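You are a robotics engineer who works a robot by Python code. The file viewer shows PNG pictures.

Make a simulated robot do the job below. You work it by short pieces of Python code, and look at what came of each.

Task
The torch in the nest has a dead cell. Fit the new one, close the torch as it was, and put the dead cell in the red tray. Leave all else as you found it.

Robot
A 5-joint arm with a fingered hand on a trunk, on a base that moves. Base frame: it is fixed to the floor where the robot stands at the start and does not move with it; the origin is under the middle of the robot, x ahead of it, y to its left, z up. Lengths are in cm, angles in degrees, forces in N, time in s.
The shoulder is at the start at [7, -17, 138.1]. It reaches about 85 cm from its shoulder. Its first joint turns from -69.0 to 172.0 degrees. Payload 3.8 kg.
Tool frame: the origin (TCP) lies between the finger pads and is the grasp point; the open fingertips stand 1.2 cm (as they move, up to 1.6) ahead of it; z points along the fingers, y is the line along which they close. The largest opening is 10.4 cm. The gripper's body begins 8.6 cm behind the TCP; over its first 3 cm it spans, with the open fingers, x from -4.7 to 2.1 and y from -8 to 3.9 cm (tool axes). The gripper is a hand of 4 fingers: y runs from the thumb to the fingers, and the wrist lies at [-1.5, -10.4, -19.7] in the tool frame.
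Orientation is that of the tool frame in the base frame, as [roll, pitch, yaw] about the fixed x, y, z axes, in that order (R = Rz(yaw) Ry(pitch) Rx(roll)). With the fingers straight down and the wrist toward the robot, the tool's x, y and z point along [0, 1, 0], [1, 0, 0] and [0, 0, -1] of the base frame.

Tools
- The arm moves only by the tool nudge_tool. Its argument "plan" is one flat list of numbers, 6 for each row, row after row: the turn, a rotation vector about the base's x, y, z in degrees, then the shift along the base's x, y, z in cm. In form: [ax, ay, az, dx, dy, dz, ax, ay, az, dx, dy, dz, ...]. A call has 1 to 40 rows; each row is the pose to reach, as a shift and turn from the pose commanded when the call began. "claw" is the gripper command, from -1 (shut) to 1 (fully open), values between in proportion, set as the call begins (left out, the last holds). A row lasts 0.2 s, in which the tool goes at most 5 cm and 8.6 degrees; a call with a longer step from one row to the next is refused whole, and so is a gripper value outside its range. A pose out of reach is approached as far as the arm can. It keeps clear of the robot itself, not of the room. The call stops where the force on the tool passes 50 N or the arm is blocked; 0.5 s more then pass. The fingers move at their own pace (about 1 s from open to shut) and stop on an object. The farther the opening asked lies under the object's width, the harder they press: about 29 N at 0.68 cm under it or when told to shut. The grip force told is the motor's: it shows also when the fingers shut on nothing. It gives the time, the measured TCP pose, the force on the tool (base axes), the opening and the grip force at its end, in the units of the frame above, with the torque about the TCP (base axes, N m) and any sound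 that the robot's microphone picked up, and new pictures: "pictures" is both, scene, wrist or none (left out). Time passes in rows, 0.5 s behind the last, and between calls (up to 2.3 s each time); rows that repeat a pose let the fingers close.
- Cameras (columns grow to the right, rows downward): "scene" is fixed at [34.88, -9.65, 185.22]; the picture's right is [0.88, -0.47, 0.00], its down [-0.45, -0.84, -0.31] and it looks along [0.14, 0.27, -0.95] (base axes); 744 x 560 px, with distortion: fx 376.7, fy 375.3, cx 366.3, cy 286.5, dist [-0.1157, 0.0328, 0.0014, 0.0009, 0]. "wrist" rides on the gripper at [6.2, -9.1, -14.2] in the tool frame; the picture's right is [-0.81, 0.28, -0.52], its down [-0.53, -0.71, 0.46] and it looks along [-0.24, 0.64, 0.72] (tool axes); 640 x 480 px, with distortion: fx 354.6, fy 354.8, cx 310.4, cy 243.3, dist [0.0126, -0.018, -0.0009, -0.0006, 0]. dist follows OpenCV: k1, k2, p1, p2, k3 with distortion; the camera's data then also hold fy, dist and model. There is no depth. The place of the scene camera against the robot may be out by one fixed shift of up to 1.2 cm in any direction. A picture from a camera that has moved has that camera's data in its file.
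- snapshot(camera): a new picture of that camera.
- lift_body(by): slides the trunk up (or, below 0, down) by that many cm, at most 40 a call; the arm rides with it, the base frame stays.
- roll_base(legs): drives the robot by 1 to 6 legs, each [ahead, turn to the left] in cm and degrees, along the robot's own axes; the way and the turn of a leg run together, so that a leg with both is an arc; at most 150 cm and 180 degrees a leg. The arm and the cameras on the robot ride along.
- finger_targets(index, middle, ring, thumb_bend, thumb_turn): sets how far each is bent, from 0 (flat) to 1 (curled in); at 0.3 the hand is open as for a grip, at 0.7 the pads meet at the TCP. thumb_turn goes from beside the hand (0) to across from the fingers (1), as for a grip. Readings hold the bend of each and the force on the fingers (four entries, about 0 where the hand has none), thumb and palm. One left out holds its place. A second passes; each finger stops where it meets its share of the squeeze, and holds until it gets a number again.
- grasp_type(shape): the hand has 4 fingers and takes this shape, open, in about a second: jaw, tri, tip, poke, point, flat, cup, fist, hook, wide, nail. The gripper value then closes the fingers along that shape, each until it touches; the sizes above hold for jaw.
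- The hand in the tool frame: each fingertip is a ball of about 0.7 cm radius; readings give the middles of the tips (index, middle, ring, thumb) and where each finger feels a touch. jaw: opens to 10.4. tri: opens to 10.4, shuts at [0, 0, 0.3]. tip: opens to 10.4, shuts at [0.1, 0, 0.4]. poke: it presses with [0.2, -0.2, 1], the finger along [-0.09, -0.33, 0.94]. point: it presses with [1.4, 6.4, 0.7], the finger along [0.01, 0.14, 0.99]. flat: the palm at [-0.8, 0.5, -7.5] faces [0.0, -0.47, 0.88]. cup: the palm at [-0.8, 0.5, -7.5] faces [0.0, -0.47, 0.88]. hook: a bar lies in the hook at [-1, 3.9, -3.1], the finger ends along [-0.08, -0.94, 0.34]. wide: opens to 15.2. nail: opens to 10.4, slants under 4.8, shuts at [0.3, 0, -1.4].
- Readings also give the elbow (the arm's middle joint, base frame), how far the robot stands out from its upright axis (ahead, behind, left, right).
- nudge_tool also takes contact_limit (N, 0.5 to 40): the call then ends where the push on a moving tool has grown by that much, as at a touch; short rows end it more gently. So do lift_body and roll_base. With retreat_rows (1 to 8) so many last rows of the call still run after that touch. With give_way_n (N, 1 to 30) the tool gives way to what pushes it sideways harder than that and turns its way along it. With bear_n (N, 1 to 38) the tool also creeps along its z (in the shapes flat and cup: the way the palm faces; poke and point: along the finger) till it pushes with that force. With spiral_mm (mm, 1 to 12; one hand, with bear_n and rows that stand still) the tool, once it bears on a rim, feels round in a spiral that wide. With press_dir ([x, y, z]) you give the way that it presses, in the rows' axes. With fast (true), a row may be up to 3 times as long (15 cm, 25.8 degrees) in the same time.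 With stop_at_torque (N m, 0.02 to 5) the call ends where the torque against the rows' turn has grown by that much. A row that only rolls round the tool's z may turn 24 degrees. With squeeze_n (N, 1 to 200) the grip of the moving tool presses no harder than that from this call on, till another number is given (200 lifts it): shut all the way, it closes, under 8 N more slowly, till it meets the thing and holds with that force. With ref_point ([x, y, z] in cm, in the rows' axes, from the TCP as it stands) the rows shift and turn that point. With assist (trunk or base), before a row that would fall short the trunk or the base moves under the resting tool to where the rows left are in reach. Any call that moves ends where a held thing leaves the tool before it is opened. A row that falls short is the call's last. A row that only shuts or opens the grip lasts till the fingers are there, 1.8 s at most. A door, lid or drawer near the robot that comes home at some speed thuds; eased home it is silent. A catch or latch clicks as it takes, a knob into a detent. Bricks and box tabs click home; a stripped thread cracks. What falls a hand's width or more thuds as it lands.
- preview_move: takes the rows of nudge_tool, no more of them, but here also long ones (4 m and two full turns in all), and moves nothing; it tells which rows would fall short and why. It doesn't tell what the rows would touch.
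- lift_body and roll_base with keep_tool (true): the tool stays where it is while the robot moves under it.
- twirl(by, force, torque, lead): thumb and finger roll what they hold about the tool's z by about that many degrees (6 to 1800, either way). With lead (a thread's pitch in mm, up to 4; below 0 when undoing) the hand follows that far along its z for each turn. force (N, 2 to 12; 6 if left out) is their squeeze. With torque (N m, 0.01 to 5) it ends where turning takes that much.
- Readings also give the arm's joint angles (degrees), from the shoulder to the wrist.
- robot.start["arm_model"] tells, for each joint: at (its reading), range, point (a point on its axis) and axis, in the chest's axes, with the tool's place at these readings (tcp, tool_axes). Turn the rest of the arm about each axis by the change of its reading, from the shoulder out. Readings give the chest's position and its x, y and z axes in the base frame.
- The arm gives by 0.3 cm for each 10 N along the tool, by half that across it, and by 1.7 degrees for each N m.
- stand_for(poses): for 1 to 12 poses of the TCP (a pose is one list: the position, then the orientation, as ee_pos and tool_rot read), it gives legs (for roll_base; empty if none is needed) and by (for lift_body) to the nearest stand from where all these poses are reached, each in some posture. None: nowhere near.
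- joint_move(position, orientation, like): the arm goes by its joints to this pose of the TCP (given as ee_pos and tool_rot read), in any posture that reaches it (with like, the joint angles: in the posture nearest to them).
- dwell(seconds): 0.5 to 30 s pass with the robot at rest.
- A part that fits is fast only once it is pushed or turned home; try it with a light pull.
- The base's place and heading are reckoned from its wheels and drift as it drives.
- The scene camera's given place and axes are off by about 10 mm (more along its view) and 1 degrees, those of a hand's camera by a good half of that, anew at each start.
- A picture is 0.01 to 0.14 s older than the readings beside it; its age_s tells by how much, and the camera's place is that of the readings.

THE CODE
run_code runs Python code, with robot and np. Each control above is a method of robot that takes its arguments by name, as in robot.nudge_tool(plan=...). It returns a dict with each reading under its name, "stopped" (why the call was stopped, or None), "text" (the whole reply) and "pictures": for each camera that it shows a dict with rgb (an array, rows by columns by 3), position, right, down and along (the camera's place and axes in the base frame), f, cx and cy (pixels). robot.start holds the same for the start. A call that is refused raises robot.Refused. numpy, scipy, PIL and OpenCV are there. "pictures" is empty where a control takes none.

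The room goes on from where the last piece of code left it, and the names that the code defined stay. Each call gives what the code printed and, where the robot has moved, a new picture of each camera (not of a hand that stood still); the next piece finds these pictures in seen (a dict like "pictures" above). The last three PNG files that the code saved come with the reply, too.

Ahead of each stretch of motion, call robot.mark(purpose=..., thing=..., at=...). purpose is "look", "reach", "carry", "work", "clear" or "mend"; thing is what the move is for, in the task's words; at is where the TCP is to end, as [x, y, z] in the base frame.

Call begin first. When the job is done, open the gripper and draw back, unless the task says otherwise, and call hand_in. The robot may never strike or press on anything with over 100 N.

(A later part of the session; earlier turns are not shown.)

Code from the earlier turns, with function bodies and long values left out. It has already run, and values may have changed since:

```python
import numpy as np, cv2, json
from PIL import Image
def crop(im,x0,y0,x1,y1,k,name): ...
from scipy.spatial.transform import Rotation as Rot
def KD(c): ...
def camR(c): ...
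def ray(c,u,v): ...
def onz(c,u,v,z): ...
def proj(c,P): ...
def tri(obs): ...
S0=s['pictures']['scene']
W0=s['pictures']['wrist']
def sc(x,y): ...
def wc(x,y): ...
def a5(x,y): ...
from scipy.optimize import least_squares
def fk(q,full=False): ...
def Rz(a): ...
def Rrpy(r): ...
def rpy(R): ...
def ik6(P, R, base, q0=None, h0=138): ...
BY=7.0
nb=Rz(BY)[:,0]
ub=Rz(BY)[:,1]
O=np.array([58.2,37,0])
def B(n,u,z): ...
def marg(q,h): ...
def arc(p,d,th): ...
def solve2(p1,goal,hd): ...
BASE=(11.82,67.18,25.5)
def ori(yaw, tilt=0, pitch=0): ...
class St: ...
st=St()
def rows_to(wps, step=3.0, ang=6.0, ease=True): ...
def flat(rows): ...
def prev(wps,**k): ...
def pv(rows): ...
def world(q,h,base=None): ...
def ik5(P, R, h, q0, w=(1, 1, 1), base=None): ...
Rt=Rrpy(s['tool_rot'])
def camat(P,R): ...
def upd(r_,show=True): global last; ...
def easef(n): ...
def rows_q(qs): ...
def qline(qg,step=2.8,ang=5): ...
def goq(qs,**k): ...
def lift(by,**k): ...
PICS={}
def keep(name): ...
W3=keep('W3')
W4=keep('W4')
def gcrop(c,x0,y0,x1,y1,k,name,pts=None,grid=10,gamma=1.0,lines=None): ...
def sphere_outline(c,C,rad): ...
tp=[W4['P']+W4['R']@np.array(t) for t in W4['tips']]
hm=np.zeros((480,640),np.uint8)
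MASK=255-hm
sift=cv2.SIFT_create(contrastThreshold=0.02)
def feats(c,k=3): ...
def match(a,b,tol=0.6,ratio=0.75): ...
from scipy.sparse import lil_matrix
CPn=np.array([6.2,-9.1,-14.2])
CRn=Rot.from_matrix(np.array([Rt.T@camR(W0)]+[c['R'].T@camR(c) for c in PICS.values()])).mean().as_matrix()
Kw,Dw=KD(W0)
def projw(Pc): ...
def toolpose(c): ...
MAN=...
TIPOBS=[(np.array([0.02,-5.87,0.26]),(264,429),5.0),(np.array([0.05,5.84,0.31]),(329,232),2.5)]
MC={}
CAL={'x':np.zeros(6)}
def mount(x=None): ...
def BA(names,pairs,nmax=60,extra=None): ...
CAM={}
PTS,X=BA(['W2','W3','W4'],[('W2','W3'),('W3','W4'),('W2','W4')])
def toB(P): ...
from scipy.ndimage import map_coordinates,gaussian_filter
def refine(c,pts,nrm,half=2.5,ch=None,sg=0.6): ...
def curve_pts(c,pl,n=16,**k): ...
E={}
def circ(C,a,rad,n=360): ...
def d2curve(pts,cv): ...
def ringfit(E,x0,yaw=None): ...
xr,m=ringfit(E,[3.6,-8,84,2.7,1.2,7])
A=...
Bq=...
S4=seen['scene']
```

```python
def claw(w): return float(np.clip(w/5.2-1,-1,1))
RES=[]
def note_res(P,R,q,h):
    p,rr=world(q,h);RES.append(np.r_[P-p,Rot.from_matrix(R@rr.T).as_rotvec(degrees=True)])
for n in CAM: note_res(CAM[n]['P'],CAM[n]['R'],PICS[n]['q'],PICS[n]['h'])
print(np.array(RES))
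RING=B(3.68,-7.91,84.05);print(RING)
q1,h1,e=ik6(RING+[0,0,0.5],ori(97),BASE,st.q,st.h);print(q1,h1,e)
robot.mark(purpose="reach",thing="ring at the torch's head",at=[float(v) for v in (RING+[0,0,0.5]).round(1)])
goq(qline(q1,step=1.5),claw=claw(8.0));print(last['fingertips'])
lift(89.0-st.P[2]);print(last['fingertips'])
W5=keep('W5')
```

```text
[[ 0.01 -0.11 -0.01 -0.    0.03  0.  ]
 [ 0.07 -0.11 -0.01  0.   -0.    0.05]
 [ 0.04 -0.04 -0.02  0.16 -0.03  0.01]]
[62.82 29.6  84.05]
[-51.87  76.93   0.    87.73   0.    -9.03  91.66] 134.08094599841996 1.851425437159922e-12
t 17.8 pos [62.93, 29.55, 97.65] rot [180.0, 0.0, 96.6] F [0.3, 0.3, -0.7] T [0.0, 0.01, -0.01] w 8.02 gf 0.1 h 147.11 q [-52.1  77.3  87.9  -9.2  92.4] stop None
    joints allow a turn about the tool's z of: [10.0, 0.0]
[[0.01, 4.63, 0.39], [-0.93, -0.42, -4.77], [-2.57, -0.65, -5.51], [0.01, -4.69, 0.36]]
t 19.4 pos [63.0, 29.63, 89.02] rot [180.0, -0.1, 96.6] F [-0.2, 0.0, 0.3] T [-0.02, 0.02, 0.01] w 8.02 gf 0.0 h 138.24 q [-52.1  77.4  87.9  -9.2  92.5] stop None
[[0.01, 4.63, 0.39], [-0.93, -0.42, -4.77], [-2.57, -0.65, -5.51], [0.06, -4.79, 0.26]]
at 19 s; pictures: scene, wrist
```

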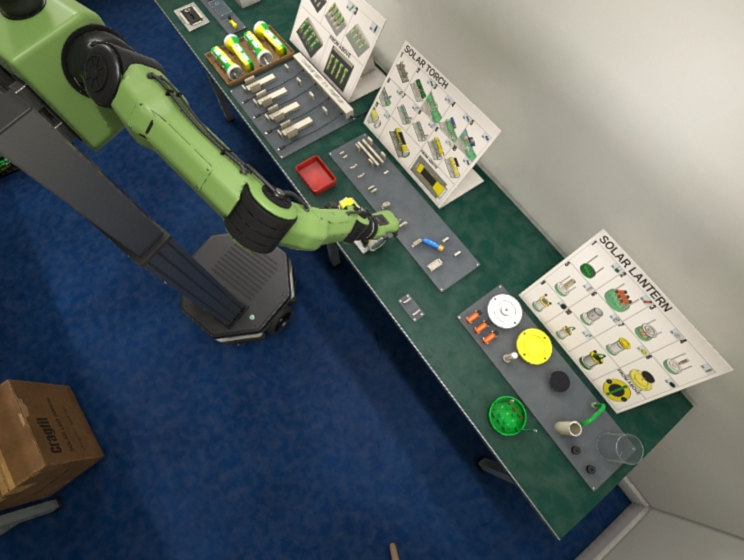

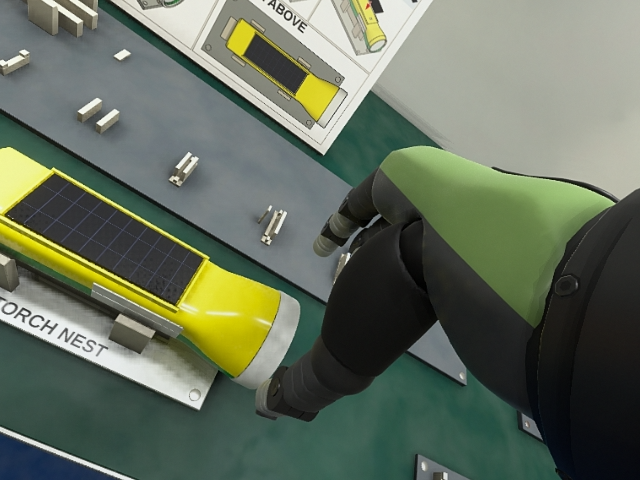

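```python
hm2=hm.copy();cv2.fillPoly(hm2,[np.array([(300,225),(335,195),(345,300),(300,360),(250,380),(245,425),(330,420),(350,260),(305,262)],np.int32)],255)
MASK=255-hm2
def autopick(k,n,src,half=7,srch=4):
    # carry a hand-picked point into another picture by a warped patch
    P=PTS[k];a=CAM[src];b=CAM[n];p0=np.array(MAN[k][src]);pb=proj(b,P)[0]
    g=np.arange(-half,half+.01,0.25);xx,yy=np.meshgrid(g,g)
    pts=[onz(b,pb[0]+dx,pb[1]+dy,P[2]) for dx,dy in((0,0),(1,0),(0,1))];pa=proj(a,pts);J=np.array([pa[1]-pa[0],pa[2]-pa[0]]).T
    mx=p0[0]+J[0,0]*xx+J[0,1]*yy;my=p0[1]+J[1,0]*xx+J[1,1]*yy
    T=cv2.remap(a['rgb'],mx.astype('f4'),my.astype('f4'),cv2.INTER_CUBIC)
    g2=np.arange(-half-srch,half+srch+.01,0.25);xx,yy=np.meshgrid(g2,g2)
    I=cv2.remap(b['rgb'],(pb[0]+xx).astype('f4'),(pb[1]+yy).astype('f4'),cv2.INTER_CUBIC)
    sc_=cv2.matchTemplate(I,T,cv2.TM_CCOEFF_NORMED);_,mv,_,ml=cv2.minMaxLoc(sc_)
    return pb+np.array(ml)*0.25-srch,mv
NAMES=['W2','W3','W4','W5'];PAIRS=[('W2','W3'),('W3','W4'),('W2','W4'),('W4','W5'),('W3','W5')]
PTS,X=BA(NAMES,PAIRS)
for k in PTS:
    pb=proj(CAM['W5'],PTS[k])[0]
    if 8<pb[0]<630 and 8<pb[1]<470:
        p,mv=autopick(k,'W5','W4',half=4,srch=3);print(k,pb,p,round(mv,2))
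        if mv>0.85: MAN[k]['W5']=tuple(p)
PTS,X=BA(NAMES,PAIRS)
for k,v in PTS.items(): print(k,toB(v))
xr,m=ringfit(E,xr)
c=CAM['W5'];tp=[c['P']+c['R']@np.array(t) for t in W5['tips']]
gcrop(W5,210,220,370,430,5,'a.png',lines=[proj(c,v) for v in m.values()]+[sphere_outline(c,tp[0],.7),sphere_outline(c,tp[3],.7)],gamma=0.7)
```

```text
mount [-0.22 -0.13 -0.26  0.28  0.27  0.35] sd [0.14 0.17 0.23 0.1  0.08 0.15] rms px 0.38441473690741657 tips [-0.08  0.64  0.41 -0.35]
W2 [-0.01 -0.   -0.02  0.02 -0.02 -0.03]
W3 [ 0.02  0.02 -0.02 -0.   -0.02  0.04]
W4 [-0.01 -0.04  0.05  0.07  0.05 -0.03]
W5 [-0.01  0.02 -0.01 -0.06 -0.01  0.01]
pTF [ 55.62 172.46] [ 54.62 172.71] 0.97
pHN [176.58 305.6 ] [175.83 304.85] 0.96
pHF [204.13 258.07] [203.88 258.07] 0.96
p1c [ 12.15 258.86] [ 13.15 258.86] 0.93
p1e [ 10.85 291.66] [ 10.85 291.66] 0.98
p2a [115.41 320.22] [115.41 319.97] 0.96
p2b [120.08 313.21] [120.33 312.71] 0.98
p2c [155.5  331.25] [155.25 330.5 ] 0.98
p2d [150.8  338.07] [150.55 337.32] 0.96
p2e [140.03 353.41] [139.28 352.66] 0.93
sl1 [ 94.2  281.73] [ 93.7  281.73] 0.97
sl2 [184.66 328.1 ] [182.91 327.6 ] 0.94
mount [-0.24 -0.13 -0.25  0.3   0.24  0.36] sd [0.14 0.17 0.23 0.1  0.08 0.15] rms px 0.38189342449425034 tips [-0.11  0.68  0.41 -0.36]
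W2 [-0.    0.   -0.02  0.02 -0.03 -0.03]
W3 [ 0.02  0.03 -0.02 -0.02 -0.03  0.01]
W4 [-0.   -0.05  0.04  0.09  0.06 -0.02]
W5 [-0.02  0.01  0.   -0.06 -0.01  0.03]
pTF [ 5.33  5.87 85.72]
pTN [ 2.2   5.85 85.68]
pHN [ 2.07 -2.49 86.08]
pHF [ 5.26 -2.44 85.89]
p1a [ 0.98  7.12 83.43]
p1b [ 1.39  7.13 83.43]
p1c [ 1.45  5.09 83.36]
p1d [ 1.    5.13 83.44]
p1e [ 1.02  5.16 79.89]
p1f [ 0.99  7.1  79.99]
p2a [ 1.05 -0.39 83.33]
p2b [ 1.46 -0.38 83.37]
p2c [ 1.39 -2.35 83.53]
p2d [ 1.02 -2.33 83.38]
p2e [ 1.   -2.33 80.12]
back [ 5.11  9.57 84.48]
sl1 [ 1.72  1.33 84.83]
sl2 [ 1.74 -3.46 84.81]
[ 3.8  -7.96 83.89  2.83  1.35  7.12] rms 0.42356499777141304
at 19 s; pictures: a.png
```

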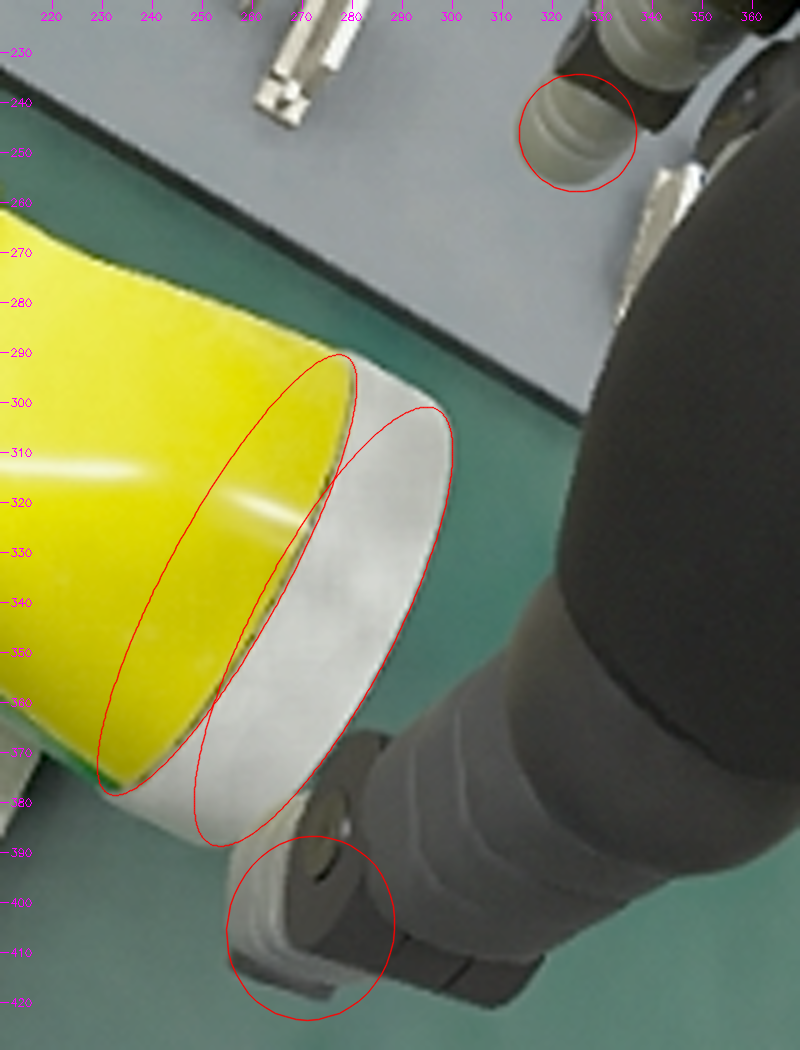

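```python
print(toB(CAM['W5']['P']))
lift(84.35-CAM['W5']['P'][2],contact_limit=6)
upd(robot.nudge_tool(plan=[0]*6*2,claw=-1,squeeze_n=20));print(last['fingertips'],last['finger forces'])
print(last['text'])
W6=keep('W6')
gcrop(W6,200,200,400,420,5,'a.png',gamma=0.7)
```

```text
[ 3.87 -7.97 88.96]
t 23.0 pos [62.85, 29.55, 84.34] rot [-179.9, -0.3, 96.6] F [-0.5, -2.2, 2.0] T [0.06, 0.01, -0.02] w 8.03 gf 0.0 h 133.81 q [-52.   77.4  87.7  -9.   92.5] stop None
    touch: [-, [-0.27, 0.47, -2.89], -, -]
t 25.5 pos [62.96, 29.59, 84.32] rot [-179.9, -0.3, 96.6] F [1.2, -2.6, -0.1] T [-0.01, -0.01, -0.05] w 4.73 gf 20.5 h 133.88 q [-52.   77.3  87.8  -9.2  92.5] stop None
    mean force: [0.75, -2.55, 1.05] | touch: [[0.03, 2.2, 0.25], -, -, [0.01, -3.31, -0.11]] | joints allow a turn about the tool's z of: [0.0, 0.0]
[[0.05, 2.56, 0.43], [-0.93, -0.36, -5.44], [-2.52, -0.63, -6.22], [0.0, -3.85, 0.31]] [20.1, 0.0, 0.0, 0.1, 19.2, 0.0]
t: 25.5
ee_pos: [62.96, 29.59, 84.32]
tool_rot: [-179.9, -0.3, 96.6]
wrist_force: [1.2, -2.6, -0.1]
mean force: [0.75, -2.55, 1.05]
torque: [-0.01, -0.01, -0.05]
grip_width: 4.73
grip_force: 20.5
shape: tip
bend: [0.55, 0.97, 1.0, 0.49, 1.0]
finger forces: [20.1, 0.0, 0.0, 0.1, 19.2, 0.0]
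fingertips: [[0.05, 2.56, 0.43], [-0.93, -0.36, -5.44], [-2.52, -0.63, -6.22], [0.0, -3.85, 0.31]]
touch: [[0.03, 2.2, 0.25], -, -, [0.01, -3.31, -0.11]]
joint angles: [-52.0, 77.3, 0.0, 87.8, 0.0, -9.2, 92.5]
elbow: [35.74, 23.2, 127.12]
joints allow a turn about the tool's z of: [0.0, 0.0]
trunk travel left (down, up): [-79.1, 14.9]
robot x, y, heading: [11.77, 67.13, 25.6]
stands out: [35.1, 27.2, 30.9, 61.3]
chest position: [11.85, 67.0, 133.88]
chest axes: [[0.9025, 0.4307, -0.0001], [-0.4307, 0.9025, 0.0007], [0.0004, -0.0006, 1.0]]
at 26 s; pictures: scene, wrist, a.png
```

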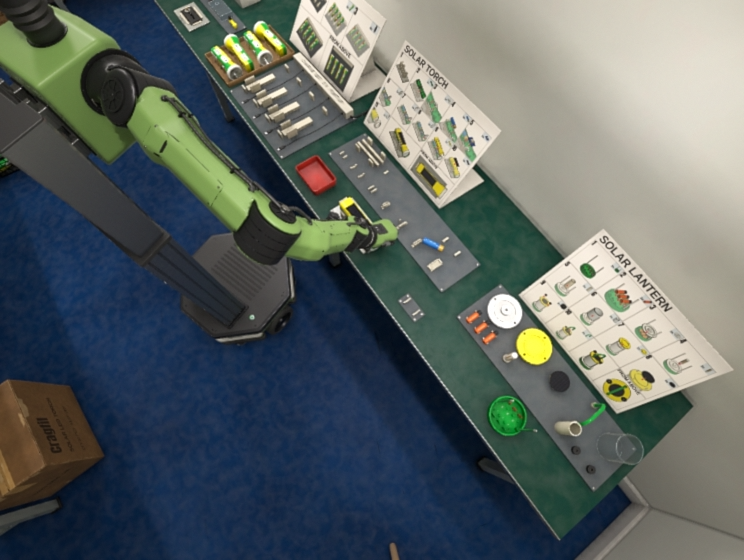

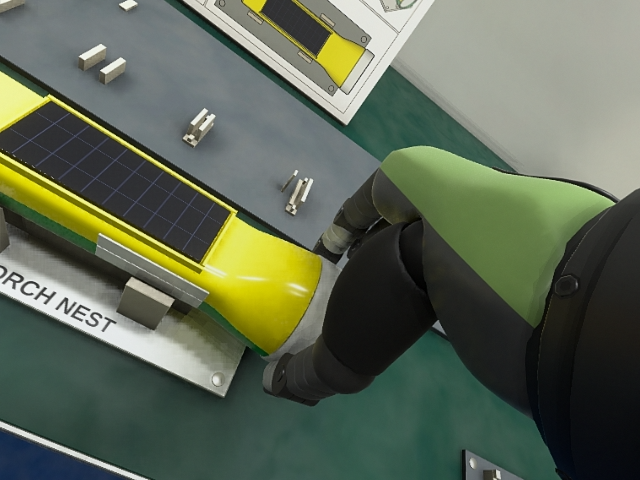

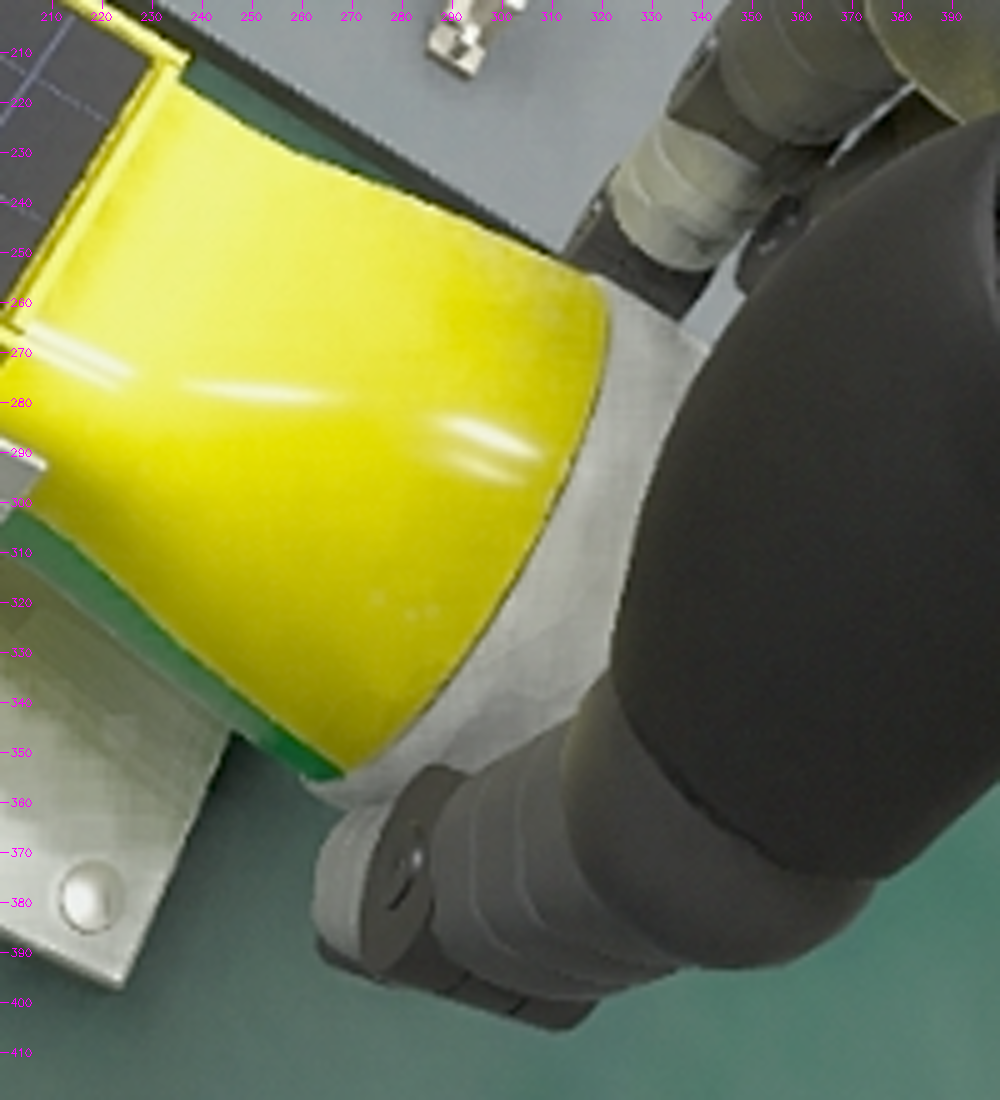

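```python
def roimask(c,polys):
    m=MASK.copy()
    for p in polys: cv2.fillPoly(m,[np.array(p,np.int32)],0)
    return m
W6['mask']=roimask(W6,[[(0,60),(60,85),(340,240),(340,420),(250,420),(240,340),(95,265),(0,205)]])
NAMES+=['W6'];PAIRS+=[('W5','W6'),('W4','W6')]
PTS,X=BA(NAMES,PAIRS)
c=CAM['W6'];print(toB(c['P']),rpy(c['R']))
xr,m=ringfit(E,xr)
tp=[c['P']+c['R']@np.array(t) for t in W6['tips']]
gcrop(W6,0,70,370,420,3,'a.png',lines=[proj(c,v) for v in m.values()]+[sphere_outline(c,tp[0],.7),sphere_outline(c,tp[3],.7)],pts=proj(c,list(PTS.values())),grid=20)
gcrop(W6,190,190,370,420,5,'b.png',lines=[proj(c,v) for v in m.values()]+[sphere_outline(c,tp[0],.7),sphere_outline(c,tp[3],.7)],pts=proj(c,list(PTS.values())),gamma=.7)
```

```text
mount [-0.14  0.03 -0.02  0.09 -0.01  0.19] sd [0.14 0.16 0.22 0.18 0.24 0.18] rms px 0.5415294790693399 tips [ 0.72  1.24  2.14 -0.53]
W2 [-0.02  0.06 -0.02  0.08 -0.01 -0.03]
W3 [ 0.03  0.03 -0.07  0.   -0.04  0.02]
W4 [ 0.02 -0.05  0.06  0.17  0.14 -0.01]
W5 [-0.07  0.01 -0.03 -0.02 -0.1   0.04]
W6 [ 0.02  0.01  0.   -0.22  0.04 -0.03]
[ 3.81 -8.05 84.33] [-179.82   -0.03   96.52]
[ 3.77 -7.81 83.69  2.82  1.35  7.19] rms 0.42862910352552236
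at 26 s; pictures: a.png, b.png
```

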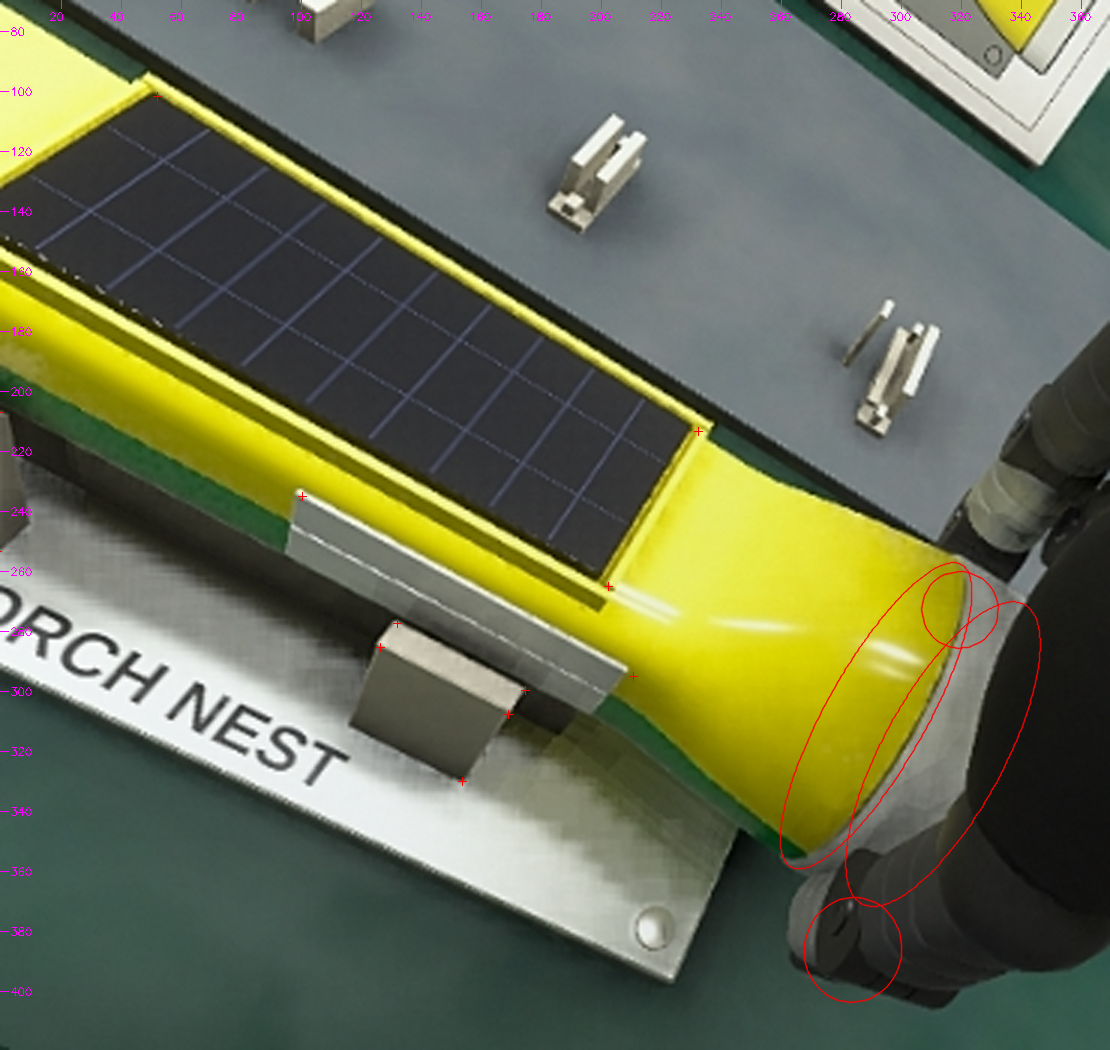

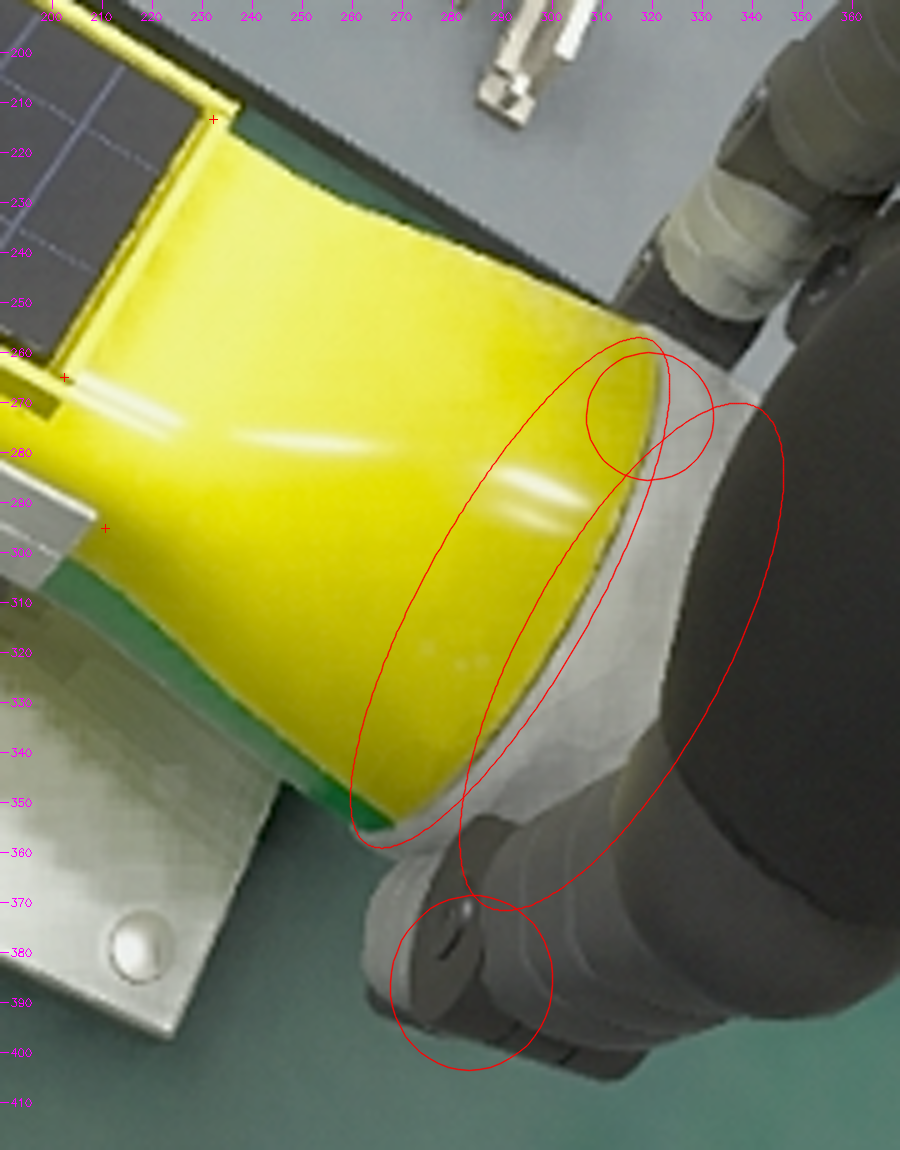

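```python
from scipy.optimize._numdiff import approx_derivative,group_columns
from scipy.sparse.linalg import spsolve
from scipy.sparse import identity
TOOLOBS=[]
TIPOBS=[(np.array([0.02,-5.87,0.26]),(264,429),6.0),(np.array([0.05,5.84,0.31]),(329,232),2.5),(np.array([0.01,4.63,0.39]),(325.3,245.5),1.5)]
def BA(names,pairs,nmax=60,verbose=True):
    tracks=[];keys=[]
    for k,o in MAN.items():
        o={n:v for n,v in o.items() if n in names}
        if len(o)>=2: tracks.append(o);keys.append(k)
    for a,b in pairs:
        if (a,b) not in MC: MC[a,b]=match(PICS[a],PICS[b])
        m=MC[a,b];cells={}
        for x in m: cells.setdefault((int(x[0][0]//25),int(x[0][1]//25)),[]).append(x)
        sel=[];d=0
        while len(sel)<min(nmax,len(m)):
            sel+=[v[d] for v in cells.values() if len(v)>d];d+=1
        for x in sel: tracks.append({a:x[0],b:x[1]})
    X0=np.array([tri([(PICS[n],*v) for n,v in t.items()])[0] for t in tracks])
    TP=[toolpose(PICS[n]) for n in names];nc=len(names)
    SG=np.array([PICS[n].get('sg',[.07,.07,.07,.08,.08,.08]) for n in names])
    oi=np.array([(i,names.index(n)) for i,t in enumerate(tracks) for n in t]);uv=np.array([v for t in tracks for v in t.values()],float)
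    wt=np.ones(len(oi))
    def cams(x):
        cp,cr=mount(x[:6]);out=[]
        for j in range(nc):
            d=x[6+6*j:12+6*j];P=TP[j][0]+d[:3];R=Rot.from_rotvec(d[3:],degrees=True).as_matrix()@TP[j][1]
            out.append((P+R@cp,R@cr,P,R))
        return out
    def raw(x):
        cs=cams(x);X=x[6+6*nc:].reshape(-1,3)
        Cp=np.array([c[0] for c in cs])[oi[:,1]];Cr=np.array([c[1] for c in cs])[oi[:,1]]
        return projw(np.einsum('ni,nij->nj',X[oi[:,0]]-Cp,Cr))-uv
    def aux(x):
        cp,cr=mount(x[:6])
        te=[(projw(((t-cp)@cr)[None])[0]-np.array(p))/sg for t,p,sg in TIPOBS]
        to=[((cp+cr@pc)[i]-v)/sg for pc,i,v,sg in TOOLOBS]
        return np.r_[np.ravel(te),to,(CRn.T@x[:3])/np.array([.4,.4,.9]),x[3:6]/0.45]
    def f(x): return np.r_[(raw(x)*wt[:,None]/0.35).ravel(),aux(x),(x[6:6+6*nc].reshape(-1,6)/SG).ravel(),(x[6+6*nc:]-X0.ravel())/30]
    x=np.r_[CAL['x'],np.zeros(6*nc),X0.ravel()]
    m=len(f(x));Sp=lil_matrix((m,len(x)),dtype=int)
    for k,(i,j) in enumerate(oi):
        Sp[2*k:2*k+2,:6]=1;Sp[2*k:2*k+2,6+6*j:12+6*j]=1;Sp[2*k:2*k+2,6+6*nc+3*i:9+6*nc+3*i]=1
    b0=2*len(oi);na=len(aux(x));Sp[b0:b0+na,:6]=1
    for k in range(len(x)-6): Sp[b0+na+k,6+k]=1
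    Sp=Sp.tocsc();G=group_columns(Sp)
    for it,sc_ in enumerate([30,8,4,2,1.5,1,1,.8,.7,.7,.7,.7,.7,.7,.7,.7]):
        e=np.linalg.norm(raw(x),axis=1);wt[:]=1/(1+(e/sc_)**2) if it>3 else 1/np.sqrt(1+(e/sc_)**2)
        J=approx_derivative(f,x,method='2-point',abs_step=1e-5,sparsity=(Sp,G));H=(J.T@J).tocsc()
        x=x-spsolve(H+1e-3*identity(len(x),format='csc'),J.T@f(x))
    CAL['x']=x[:6].copy();cs=cams(x);e=np.linalg.norm(raw(x),axis=1)
    from scipy.sparse.linalg import splu
    lu=splu(H);sd=[np.sqrt(lu.solve(np.eye(len(x),1,-k)[:,0])[k]) for k in range(6)]
    print('mount',x[:6],'sd',np.array(sd),'median px %.2f'%np.median(e),'outliers',int((e>1).sum()),'of',len(e),'aux',aux(x))
    for j,n in enumerate(names):
        c=PICS[n];M=cs[j][1]
        CAM[n]=dict(rgb=c['rgb'],position=cs[j][0],right=M[:,0],down=M[:,1],along=M[:,2],P=cs[j][2],R=cs[j][3],**{k:c[k] for k in('f','fy','cx','cy','dist')})
        if verbose: print(n,x[6+6*j:12+6*j],int(((oi[:,1]==j)&(e<1)).sum()))
    X=x[6+6*nc:].reshape(-1,3)
    return {k:X[i] for i,k in enumerate(keys)},X
for k in('p2a','p2b','p2c','p2d','p2e'):
    p,mv=autopick(k,'W6','W5',half=4,srch=3)
    if mv>0.85: MAN[k]['W6']=tuple(p)
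PTS,X=BA(NAMES,PAIRS)
E['W5','rear']=curve_pts(W5,[(280.5,293),(280,303),(275.5,317),(268,333),(259,350),(249,364),(240,374)],ch=(0,0,1))
E['W5','front']=curve_pts(W5,[(298,302),(299.8,312),(297,328),(290,346),(281,363),(272,376)])
xr,m=ringfit(E,xr)
c=CAM['W6'];Rc=B(*xr[:3]);print('ring in tool',c['R'].T@(Rc-c['P']))
pc=(Rc-c['position'])@camR(c)
TOOLOBS=[(pc,1,-0.52,0.12),(pc,2,-0.3,0.15)]
PTS,X=BA(NAMES,PAIRS);xr,m=ringfit(E,xr)
c=CAM['W6'];Rc=B(*xr[:3]);print('ring in tool',c['R'].T@(Rc-c['P']))
for k,v in PTS.items(): print(k,toB(v))
tp=[c['P']+c['R']@np.array(t) for t in W6['tips']]
gcrop(W6,190,190,370,420,5,'b.png',lines=[proj(c,v) for v in m.values()]+[sphere_outline(c,tp[0],.7),sphere_outline(c,tp[3],.7)],pts=proj(c,list(PTS.values())),gamma=.7)
```

```text
mount [-0.17 -0.31 -0.39  0.34  0.28  0.4 ] sd [0.13 0.25 0.28 0.18 0.24 0.17] median px 0.10 outliers 158 of 973 aux [ 0.13 -0.01  0.4  -0.38 -0.1   0.26  0.64  0.34 -0.49  0.77  0.63  0.89]
W2 [ 0.   -0.01 -0.02  0.03 -0.01 -0.05] 63
W3 [-0.    0.02 -0.03  0.04 -0.01  0.02] 179
W4 [ 0.   -0.05  0.1   0.17  0.19 -0.  ] 209
W5 [-0.06  0.02 -0.02  0.03 -0.24  0.05] 207
W6 [ 0.06  0.02 -0.03 -0.26  0.06 -0.02] 157
[ 3.65 -7.92 83.84  2.89  1.36  6.93] rms 0.4873638711946395
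ring in tool [ 0.13 -0.21  0.45]
mount [-0.05 -0.71 -0.92  0.5   0.16  0.46] sd [0.11 0.11 0.12 0.18 0.23 0.17] median px 0.10 outliers 160 of 973 aux [ 0.35 -1.11  0.05  0.25 -0.6   1.03 -0.56  1.56  0.8   0.3  -1.24  1.1
  0.36  1.03]
W2 [ 0.01 -0.   -0.01  0.03 -0.01 -0.03] 63
W3 [ 0.01  0.02 -0.04  0.01  0.02  0.02] 178
W4 [ 0.02 -0.05  0.11  0.11  0.36 -0.01] 216
W5 [-0.06  0.03 -0.05 -0.02 -0.17  0.03] 209
W6 [ 0.03  0.01 -0.01 -0.11 -0.21 -0.01] 147
[ 3.29 -7.75 84.24  2.93  1.37  6.77] rms 0.5437605077737752
ring in tool [ 0.3  -0.54  0.07]
pTF [ 4.66  6.06 86.7 ]
pTN [ 1.54  6.04 86.67]
pHN [ 1.45 -2.21 86.84]
pHF [ 4.65 -2.17 86.6 ]
p1a [ 0.34  7.32 84.42]
p1b [ 0.75  7.33 84.42]
p1c [ 0.85  5.33 84.08]
p1d [ 0.36  5.35 84.41]
p1e [ 0.42  5.41 80.68]
p1f [ 0.36  7.33 80.97]
p2a [ 0.42 -0.11 84.19]
p2b [ 0.83 -0.11 84.23]
p2c [ 0.77 -2.06 84.33]
p2d [ 0.39 -2.04 84.26]
p2e [ 0.4  -2.02 80.93]
back [ 4.42  9.74 85.5 ]
sl1 [ 1.11  1.59 85.55]
sl2 [ 1.1  -3.13 85.56]
at 26 s; pictures: b.png
```

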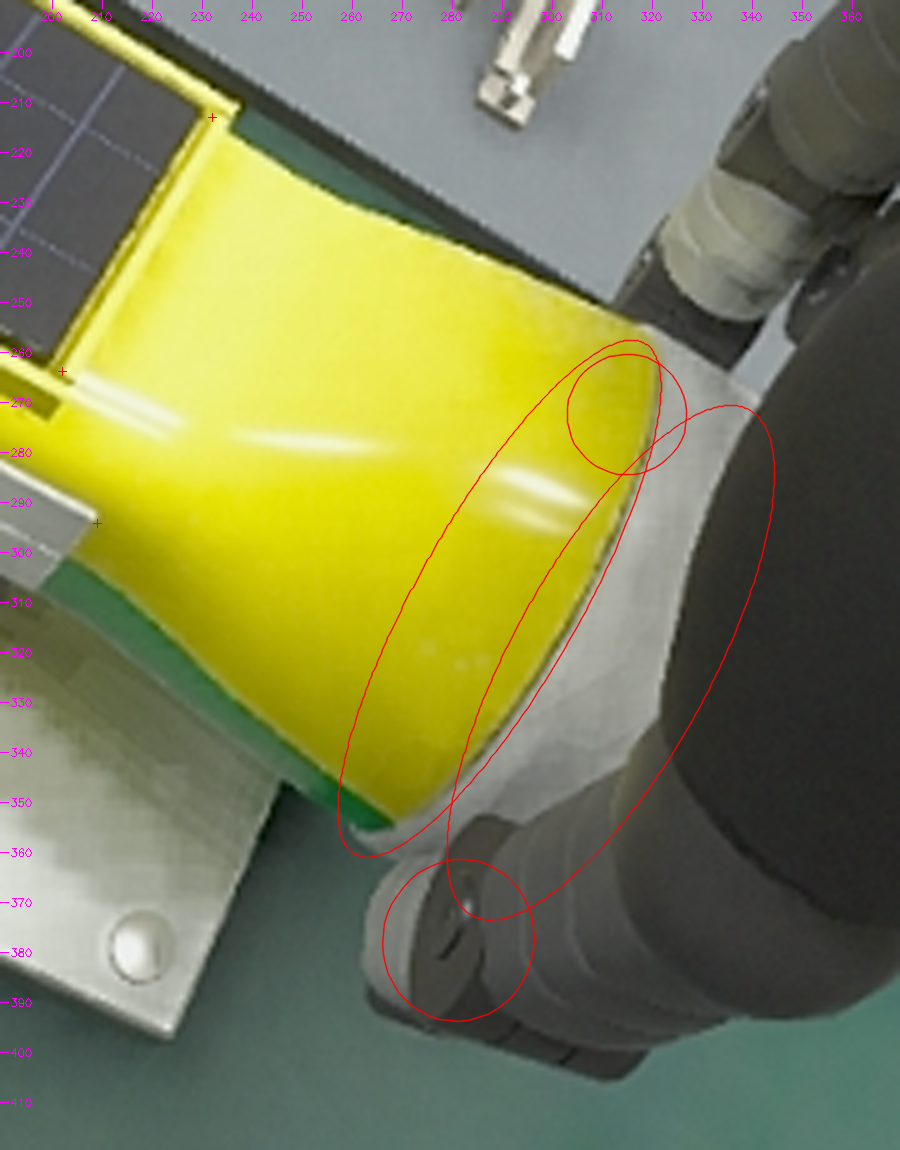

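```python
ims=[]
for a,b in [('W3','W4'),('W4','W5'),('W5','W6'),('W4','W6')]:
    im=PICS[a]['rgb'].copy();nb_=0
    for pa,pb,P,e in MC[a,b]:
        P2,_=tri([(CAM[a],*pa),(CAM[b],*pb)]);er=np.linalg.norm(proj(CAM[a],P2)[0]-pa)
        col=(255,0,0) if er>0.7 else (0,255,255);nb_+=er>0.7
        cv2.circle(im,(int(pa[0]),int(pa[1])),2,col,-1)
        if er>0.7: cv2.line(im,(int(pa[0]),int(pa[1])),(int(pb[0]),int(pb[1])),col,1)
    print(a,b,len(MC[a,b]),nb_);ims.append(im)
Image.fromarray(np.vstack([np.hstack(ims[:2]),np.hstack(ims[2:])])).save('a.png')
for k,o in MAN.items(): print(k,{n:(proj(CAM[n],PTS[k])[0]-v).round(1).tolist() for n,v in o.items()})
```

```text
W3 W4 327 25
W4 W5 351 76
W5 W6 292 125
W4 W6 179 71
pTF {'W3': [-0.1, 0.0], 'W4': [0.1, -0.0], 'W5': [1.1, -2.1]}
pTN {'W3': [0.2, -0.0], 'W4': [-0.2, 0.0]}
pHN {'W3': [-0.5, 0.0], 'W4': [-1.1, 0.5], 'W5': [0.3, -0.0]}
pHF {'W3': [-0.2, -0.0], 'W4': [-0.6, 1.0], 'W5': [0.2, -0.1]}
p1a {'W3': [-0.2, 0.0], 'W4': [0.2, -0.0]}
p1b {'W3': [0.0, -0.0], 'W4': [-0.0, 0.0]}
p1c {'W3': [0.7, -0.3], 'W4': [0.1, 1.4], 'W5': [-0.1, 0.0]}
p1d {'W3': [0.0, -0.0], 'W4': [-0.0, 0.0]}
p1e {'W3': [0.1, -0.0], 'W4': [0.2, 0.7], 'W5': [-0.1, -0.1]}
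p1f {'W3': [-0.1, 0.0], 'W4': [0.1, -0.0]}
p2a {'W3': [0.3, 0.1], 'W4': [-0.7, 0.4], 'W5': [-0.1, -0.3], 'W6': [-0.0, 0.1]}
p2b {'W3': [0.6, 0.1], 'W4': [-0.7, 0.4], 'W5': [-0.1, -0.2], 'W6': [0.0, 0.1]}
p2c {'W3': [0.1, -0.0], 'W4': [-1.1, 0.2], 'W5': [-0.1, 0.1], 'W6': [0.0, -0.0]}
p2d {'W3': [0.1, 0.0], 'W4': [-0.9, -0.0], 'W5': [0.0, -0.1], 'W6': [-0.0, 0.1]}
p2e {'W3': [-0.6, -0.2], 'W4': [-0.4, -0.2], 'W5': [0.1, 0.1], 'W6': [0.2, 0.0]}
back {'W3': [-0.1, 0.0], 'W4': [0.1, -0.0]}
sl1 {'W3': [-0.3, 0.1], 'W4': [-0.8, 1.2], 'W5': [0.2, -0.1]}
sl2 {'W3': [-1.2, 0.0], 'W4': [-2.1, 0.5], 'W5': [0.1, -0.0]}
at 26 s; pictures: a.png
```

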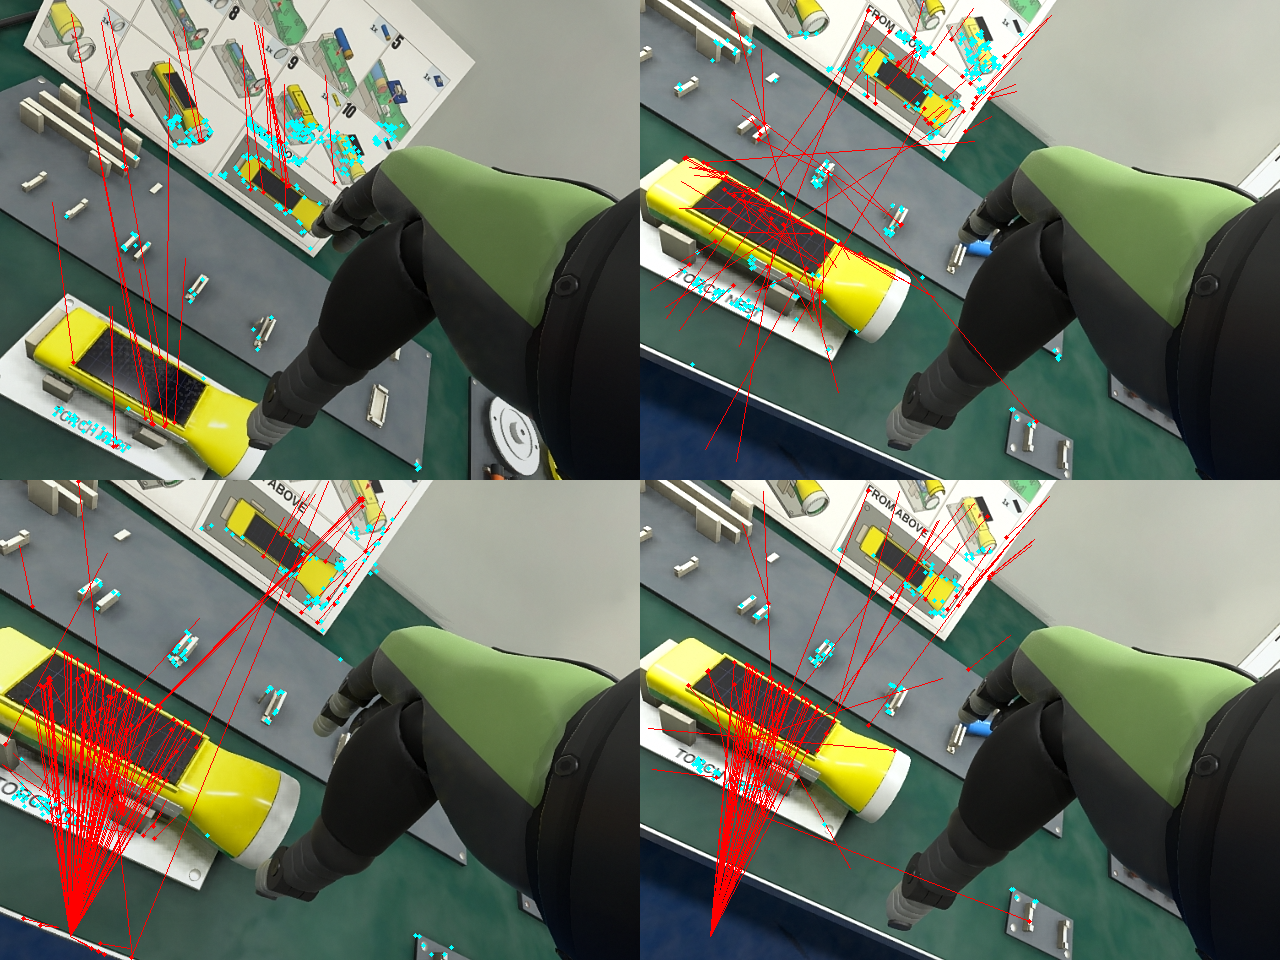

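```python
def match(a,b,ratio=0.75,px=4.0):
    ka,da=feats(a);kb,db=feats(b);out=[];seen_=set()
    back={m.queryIdx:m.trainIdx for m in cv2.BFMatcher().match(db,da)}
    for m,n in cv2.BFMatcher().knnMatch(da,db,k=2):
        if m.distance<ratio*n.distance and ka[m.queryIdx,2]<8 and back[m.trainIdx]==m.queryIdx:
            pa=ka[m.queryIdx,:2];pb=kb[m.trainIdx,:2];key=tuple(np.round(pa))
            if key in seen_: continue
            P,e=tri([(a,*pa),(b,*pb)])
            if 78<P[2]<108 and np.linalg.norm(proj(a,P)[0]-pa)<px: out.append((pa,pb,P,e));seen_.add(key)
    return out
def gray(c):
    if 'g' not in c: c['g']=cv2.cvtColor(c['rgb'],cv2.COLOR_RGB2GRAY).astype('f4')
    return c['g']
def onplane(c,u,v,P,N):
    o,d=ray(c,u,v);return o+d*((P-o)@N)/(d@N)
def track(P,N,src,p0,n,half=5,srch=4,cam=None):
    a=CAM[src];b=cam or CAM[n]
    if (P-b['position'])@b['along']<5: return None,0
    pb=proj(b,P)[0];mg=half+2
    if not(mg<pb[0]<639-mg and mg<pb[1]<479-mg) or PICS[n].get('mask',MASK)[int(pb[1]),int(pb[0])]==0: return None,0
    g=np.arange(-half,half+.01,0.5);xx,yy=np.meshgrid(g,g)
    pa=proj(a,[onplane(b,pb[0]+dx,pb[1]+dy,P,N) for dx,dy in((0,0),(1,0),(0,1))]);J=np.array([pa[1]-pa[0],pa[2]-pa[0]]).T
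    T=cv2.remap(gray(PICS[src]),(p0[0]+J[0,0]*xx+J[0,1]*yy).astype('f4'),(p0[1]+J[1,0]*xx+J[1,1]*yy).astype('f4'),cv2.INTER_CUBIC)
    g2=np.arange(-half-srch,half+srch+.01,0.5);xx,yy=np.meshgrid(g2,g2)
    I=cv2.remap(gray(PICS[n]),(pb[0]+xx).astype('f4'),(pb[1]+yy).astype('f4'),cv2.INTER_CUBIC)
    S=cv2.matchTemplate(I,T,cv2.TM_CCOEFF_NORMED);_,mv,_,(i,j)=cv2.minMaxLoc(S)
    if not(0<i<S.shape[1]-1 and 0<j<S.shape[0]-1): return None,0
    g_=np.array([S[j,i+1]-S[j,i-1],S[j+1,i]-S[j-1,i]])/2
    xy=(S[j+1,i+1]+S[j-1,i-1]-S[j+1,i-1]-S[j-1,i+1])/4
    H=np.array([[S[j,i+1]+S[j,i-1]-2*mv,xy],[xy,S[j+1,i]+S[j-1,i]-2*mv]]);ev=np.linalg.eigvalsh(H)
    if ev[1]>-0.006: return None,0
    d=np.clip(-np.linalg.solve(H,g_),-1,1)
    return pb+(np.array([i,j])+d)*0.5-srch,mv
W6['mask']=MASK;W6.pop('kp',None);MC={}
allm=[]
for a,b in PAIRS:
    if b=='W6' and a=='W4': continue
    for pa,pb,P,e in match(PICS[a],PICS[b]):
        P,_=tri([(CAM[a],*pa),(CAM[b],*pb)]);allm.append((a,pa,b,pb,P))
Bp=toB([x[4] for x in allm]);sg_=np.array([x[4] for x,q in zip(allm,Bp) if q[0]>27 and q[2]>83])
for it in range(5):
    c0=sg_.mean(0);N=np.linalg.svd(sg_-c0)[2][2];d=np.abs((sg_-c0)@N);sg_=sg_[d<max(0.3,np.percentile(d,85))]
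SIGN=(c0,N);print('sign',c0,N,len(sg_))
LM=[]
for (a,pa,b,pb,P),q in zip(allm,Bp):
    if abs((P-c0)@N)<0.8 and q[0]>25: Nn=N;sep=1.3
    elif 79.5<q[2]<83.5 and not(0<q[0]<7 and -10<q[1]<11 and q[2]>81.8): Nn=np.array([0,0,1.]);sep=0.5
    else: continue
    if all(np.linalg.norm(P-l['P'])>sep for l in LM): LM.append(dict(P=P,N=Nn,src=b,p0=pb))
def addobs(names,thr=0.9,**k):
    for i,l in enumerate(LM):
        o=MAN.setdefault('L%d'%i,{l['src']:tuple(l['p0'])});l['P']=PTS.get('L%d'%i,l['P'])
        for n in names:
            if n==l['src']: continue
            p,mv=track(l['P'],l['N'],l['src'],l['p0'],n,**k)
            if mv>thr: o[n]=tuple(p)
            else: o.pop(n,None)
for k in ('pTF','pHN','pHF','sl1','sl2','p1c'): MAN[k].pop('W5',None)
addobs(NAMES);TO=TOOLOBS;TOOLOBS=[]
print(len(LM),np.bincount([len(o) for o in MAN.values()]))
PTS,X=BA(NAMES,[]);xr,m=ringfit(E,xr)
c=CAM['W6'];Rc=B(*xr[:3]);print('ring in tool',c['R'].T@(Rc-c['P']))
pc=(Rc-c['position'])@camR(c)
TOOLOBS=[(pc,1,-0.52,0.12),(pc,2,-0.3,0.15)]
PTS,X=BA(NAMES,[]);xr,m=ringfit(E,xr)
c=CAM['W6'];Rc=B(*xr[:3]);print('ring in tool',c['R'].T@(Rc-c['P']))
for k,v in PTS.items():
    if k[0]!='L': print(k,toB(v))
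tp=[c['P']+c['R']@np.array(t) for t in W6['tips']]
gcrop(W6,190,190,370,420,5,'b.png',lines=[proj(c,v) for v in m.values()]+[sphere_outline(c,tp[0],.7),sphere_outline(c,tp[3],.7)],pts=proj(c,list(PTS.values())),gamma=.7)
```

```text
sign [89.3  46.64 88.4 ] [ 0.84  0.08 -0.54] 305
194 [ 0 20 81 64 46  1]
mount [-0.26 -0.3  -0.4   0.44  0.06  0.27] sd [0.13 0.25 0.28 0.17 0.24 0.17] median px 0.05 outliers 11 of 543 aux [-0.05 -0.03  0.45 -0.38 -0.06  0.24  0.84  0.44 -0.47  0.99  0.14  0.6 ]
W2 [ 0.01 -0.02 -0.01  0.03  0.01 -0.03] 32
W3 [ 0.    0.05  0.01  0.03 -0.01  0.02] 136
W4 [-0.03 -0.03  0.04 -0.    0.02 -0.06] 162
W5 [-0.02  0.02 -0.02 -0.    0.03  0.04] 123
W6 [ 0.03 -0.02 -0.02 -0.04 -0.05  0.04] 79
[ 3.62 -7.89 84.03  2.83  1.35  7.41] rms 0.341161686257139
ring in tool [ 0.18 -0.21  0.28]
mount [-0.14 -0.65 -0.84  0.5   0.01  0.28] sd [0.11 0.11 0.12 0.17 0.24 0.17] median px 0.05 outliers 11 of 543 aux [ 0.19 -1.03  0.22  0.05 -0.39  0.72 -0.17  0.98  0.91  0.38 -1.1   1.1
  0.01  0.63]
W2 [ 0.02 -0.01 -0.01  0.03  0.01 -0.03] 32
W3 [ 0.01  0.05 -0.    0.02 -0.01  0.02] 136
W4 [-0.03 -0.03  0.03 -0.    0.02 -0.06] 162
W5 [-0.03  0.01 -0.02 -0.    0.03  0.04] 123
W6 [ 0.03 -0.02 -0.   -0.04 -0.06  0.04] 79
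[ 3.25 -7.72 84.53  2.82  1.35  7.44] rms 0.34248706525512984
ring in tool [ 0.35 -0.57 -0.2 ]
pTF [ 4.77  6.08 86.33]
pTN [ 1.62  6.05 86.31]
pHN [ 1.53 -2.3  86.66]
pHF [ 4.71 -2.21 86.51]
p1a [ 0.4   7.32 84.06]
p1b [ 0.81  7.34 84.06]
p1c [ 0.84  5.3  84.06]
p1d [ 0.42  5.33 84.07]
p1e [ 0.45  5.37 80.51]
p1f [ 0.41  7.32 80.62]
p2a [ 0.49 -0.18 83.99]
p2b [ 0.92 -0.17 84.  ]
p2c [ 0.86 -2.14 84.11]
p2d [ 0.47 -2.12 84.05]
p2e [ 0.47 -2.1  80.68]
back [ 4.52  9.79 85.09]
sl1 [ 1.16  1.54 85.46]
sl2 [ 1.21 -3.27 85.42]
at 26 s; pictures: b.png
```

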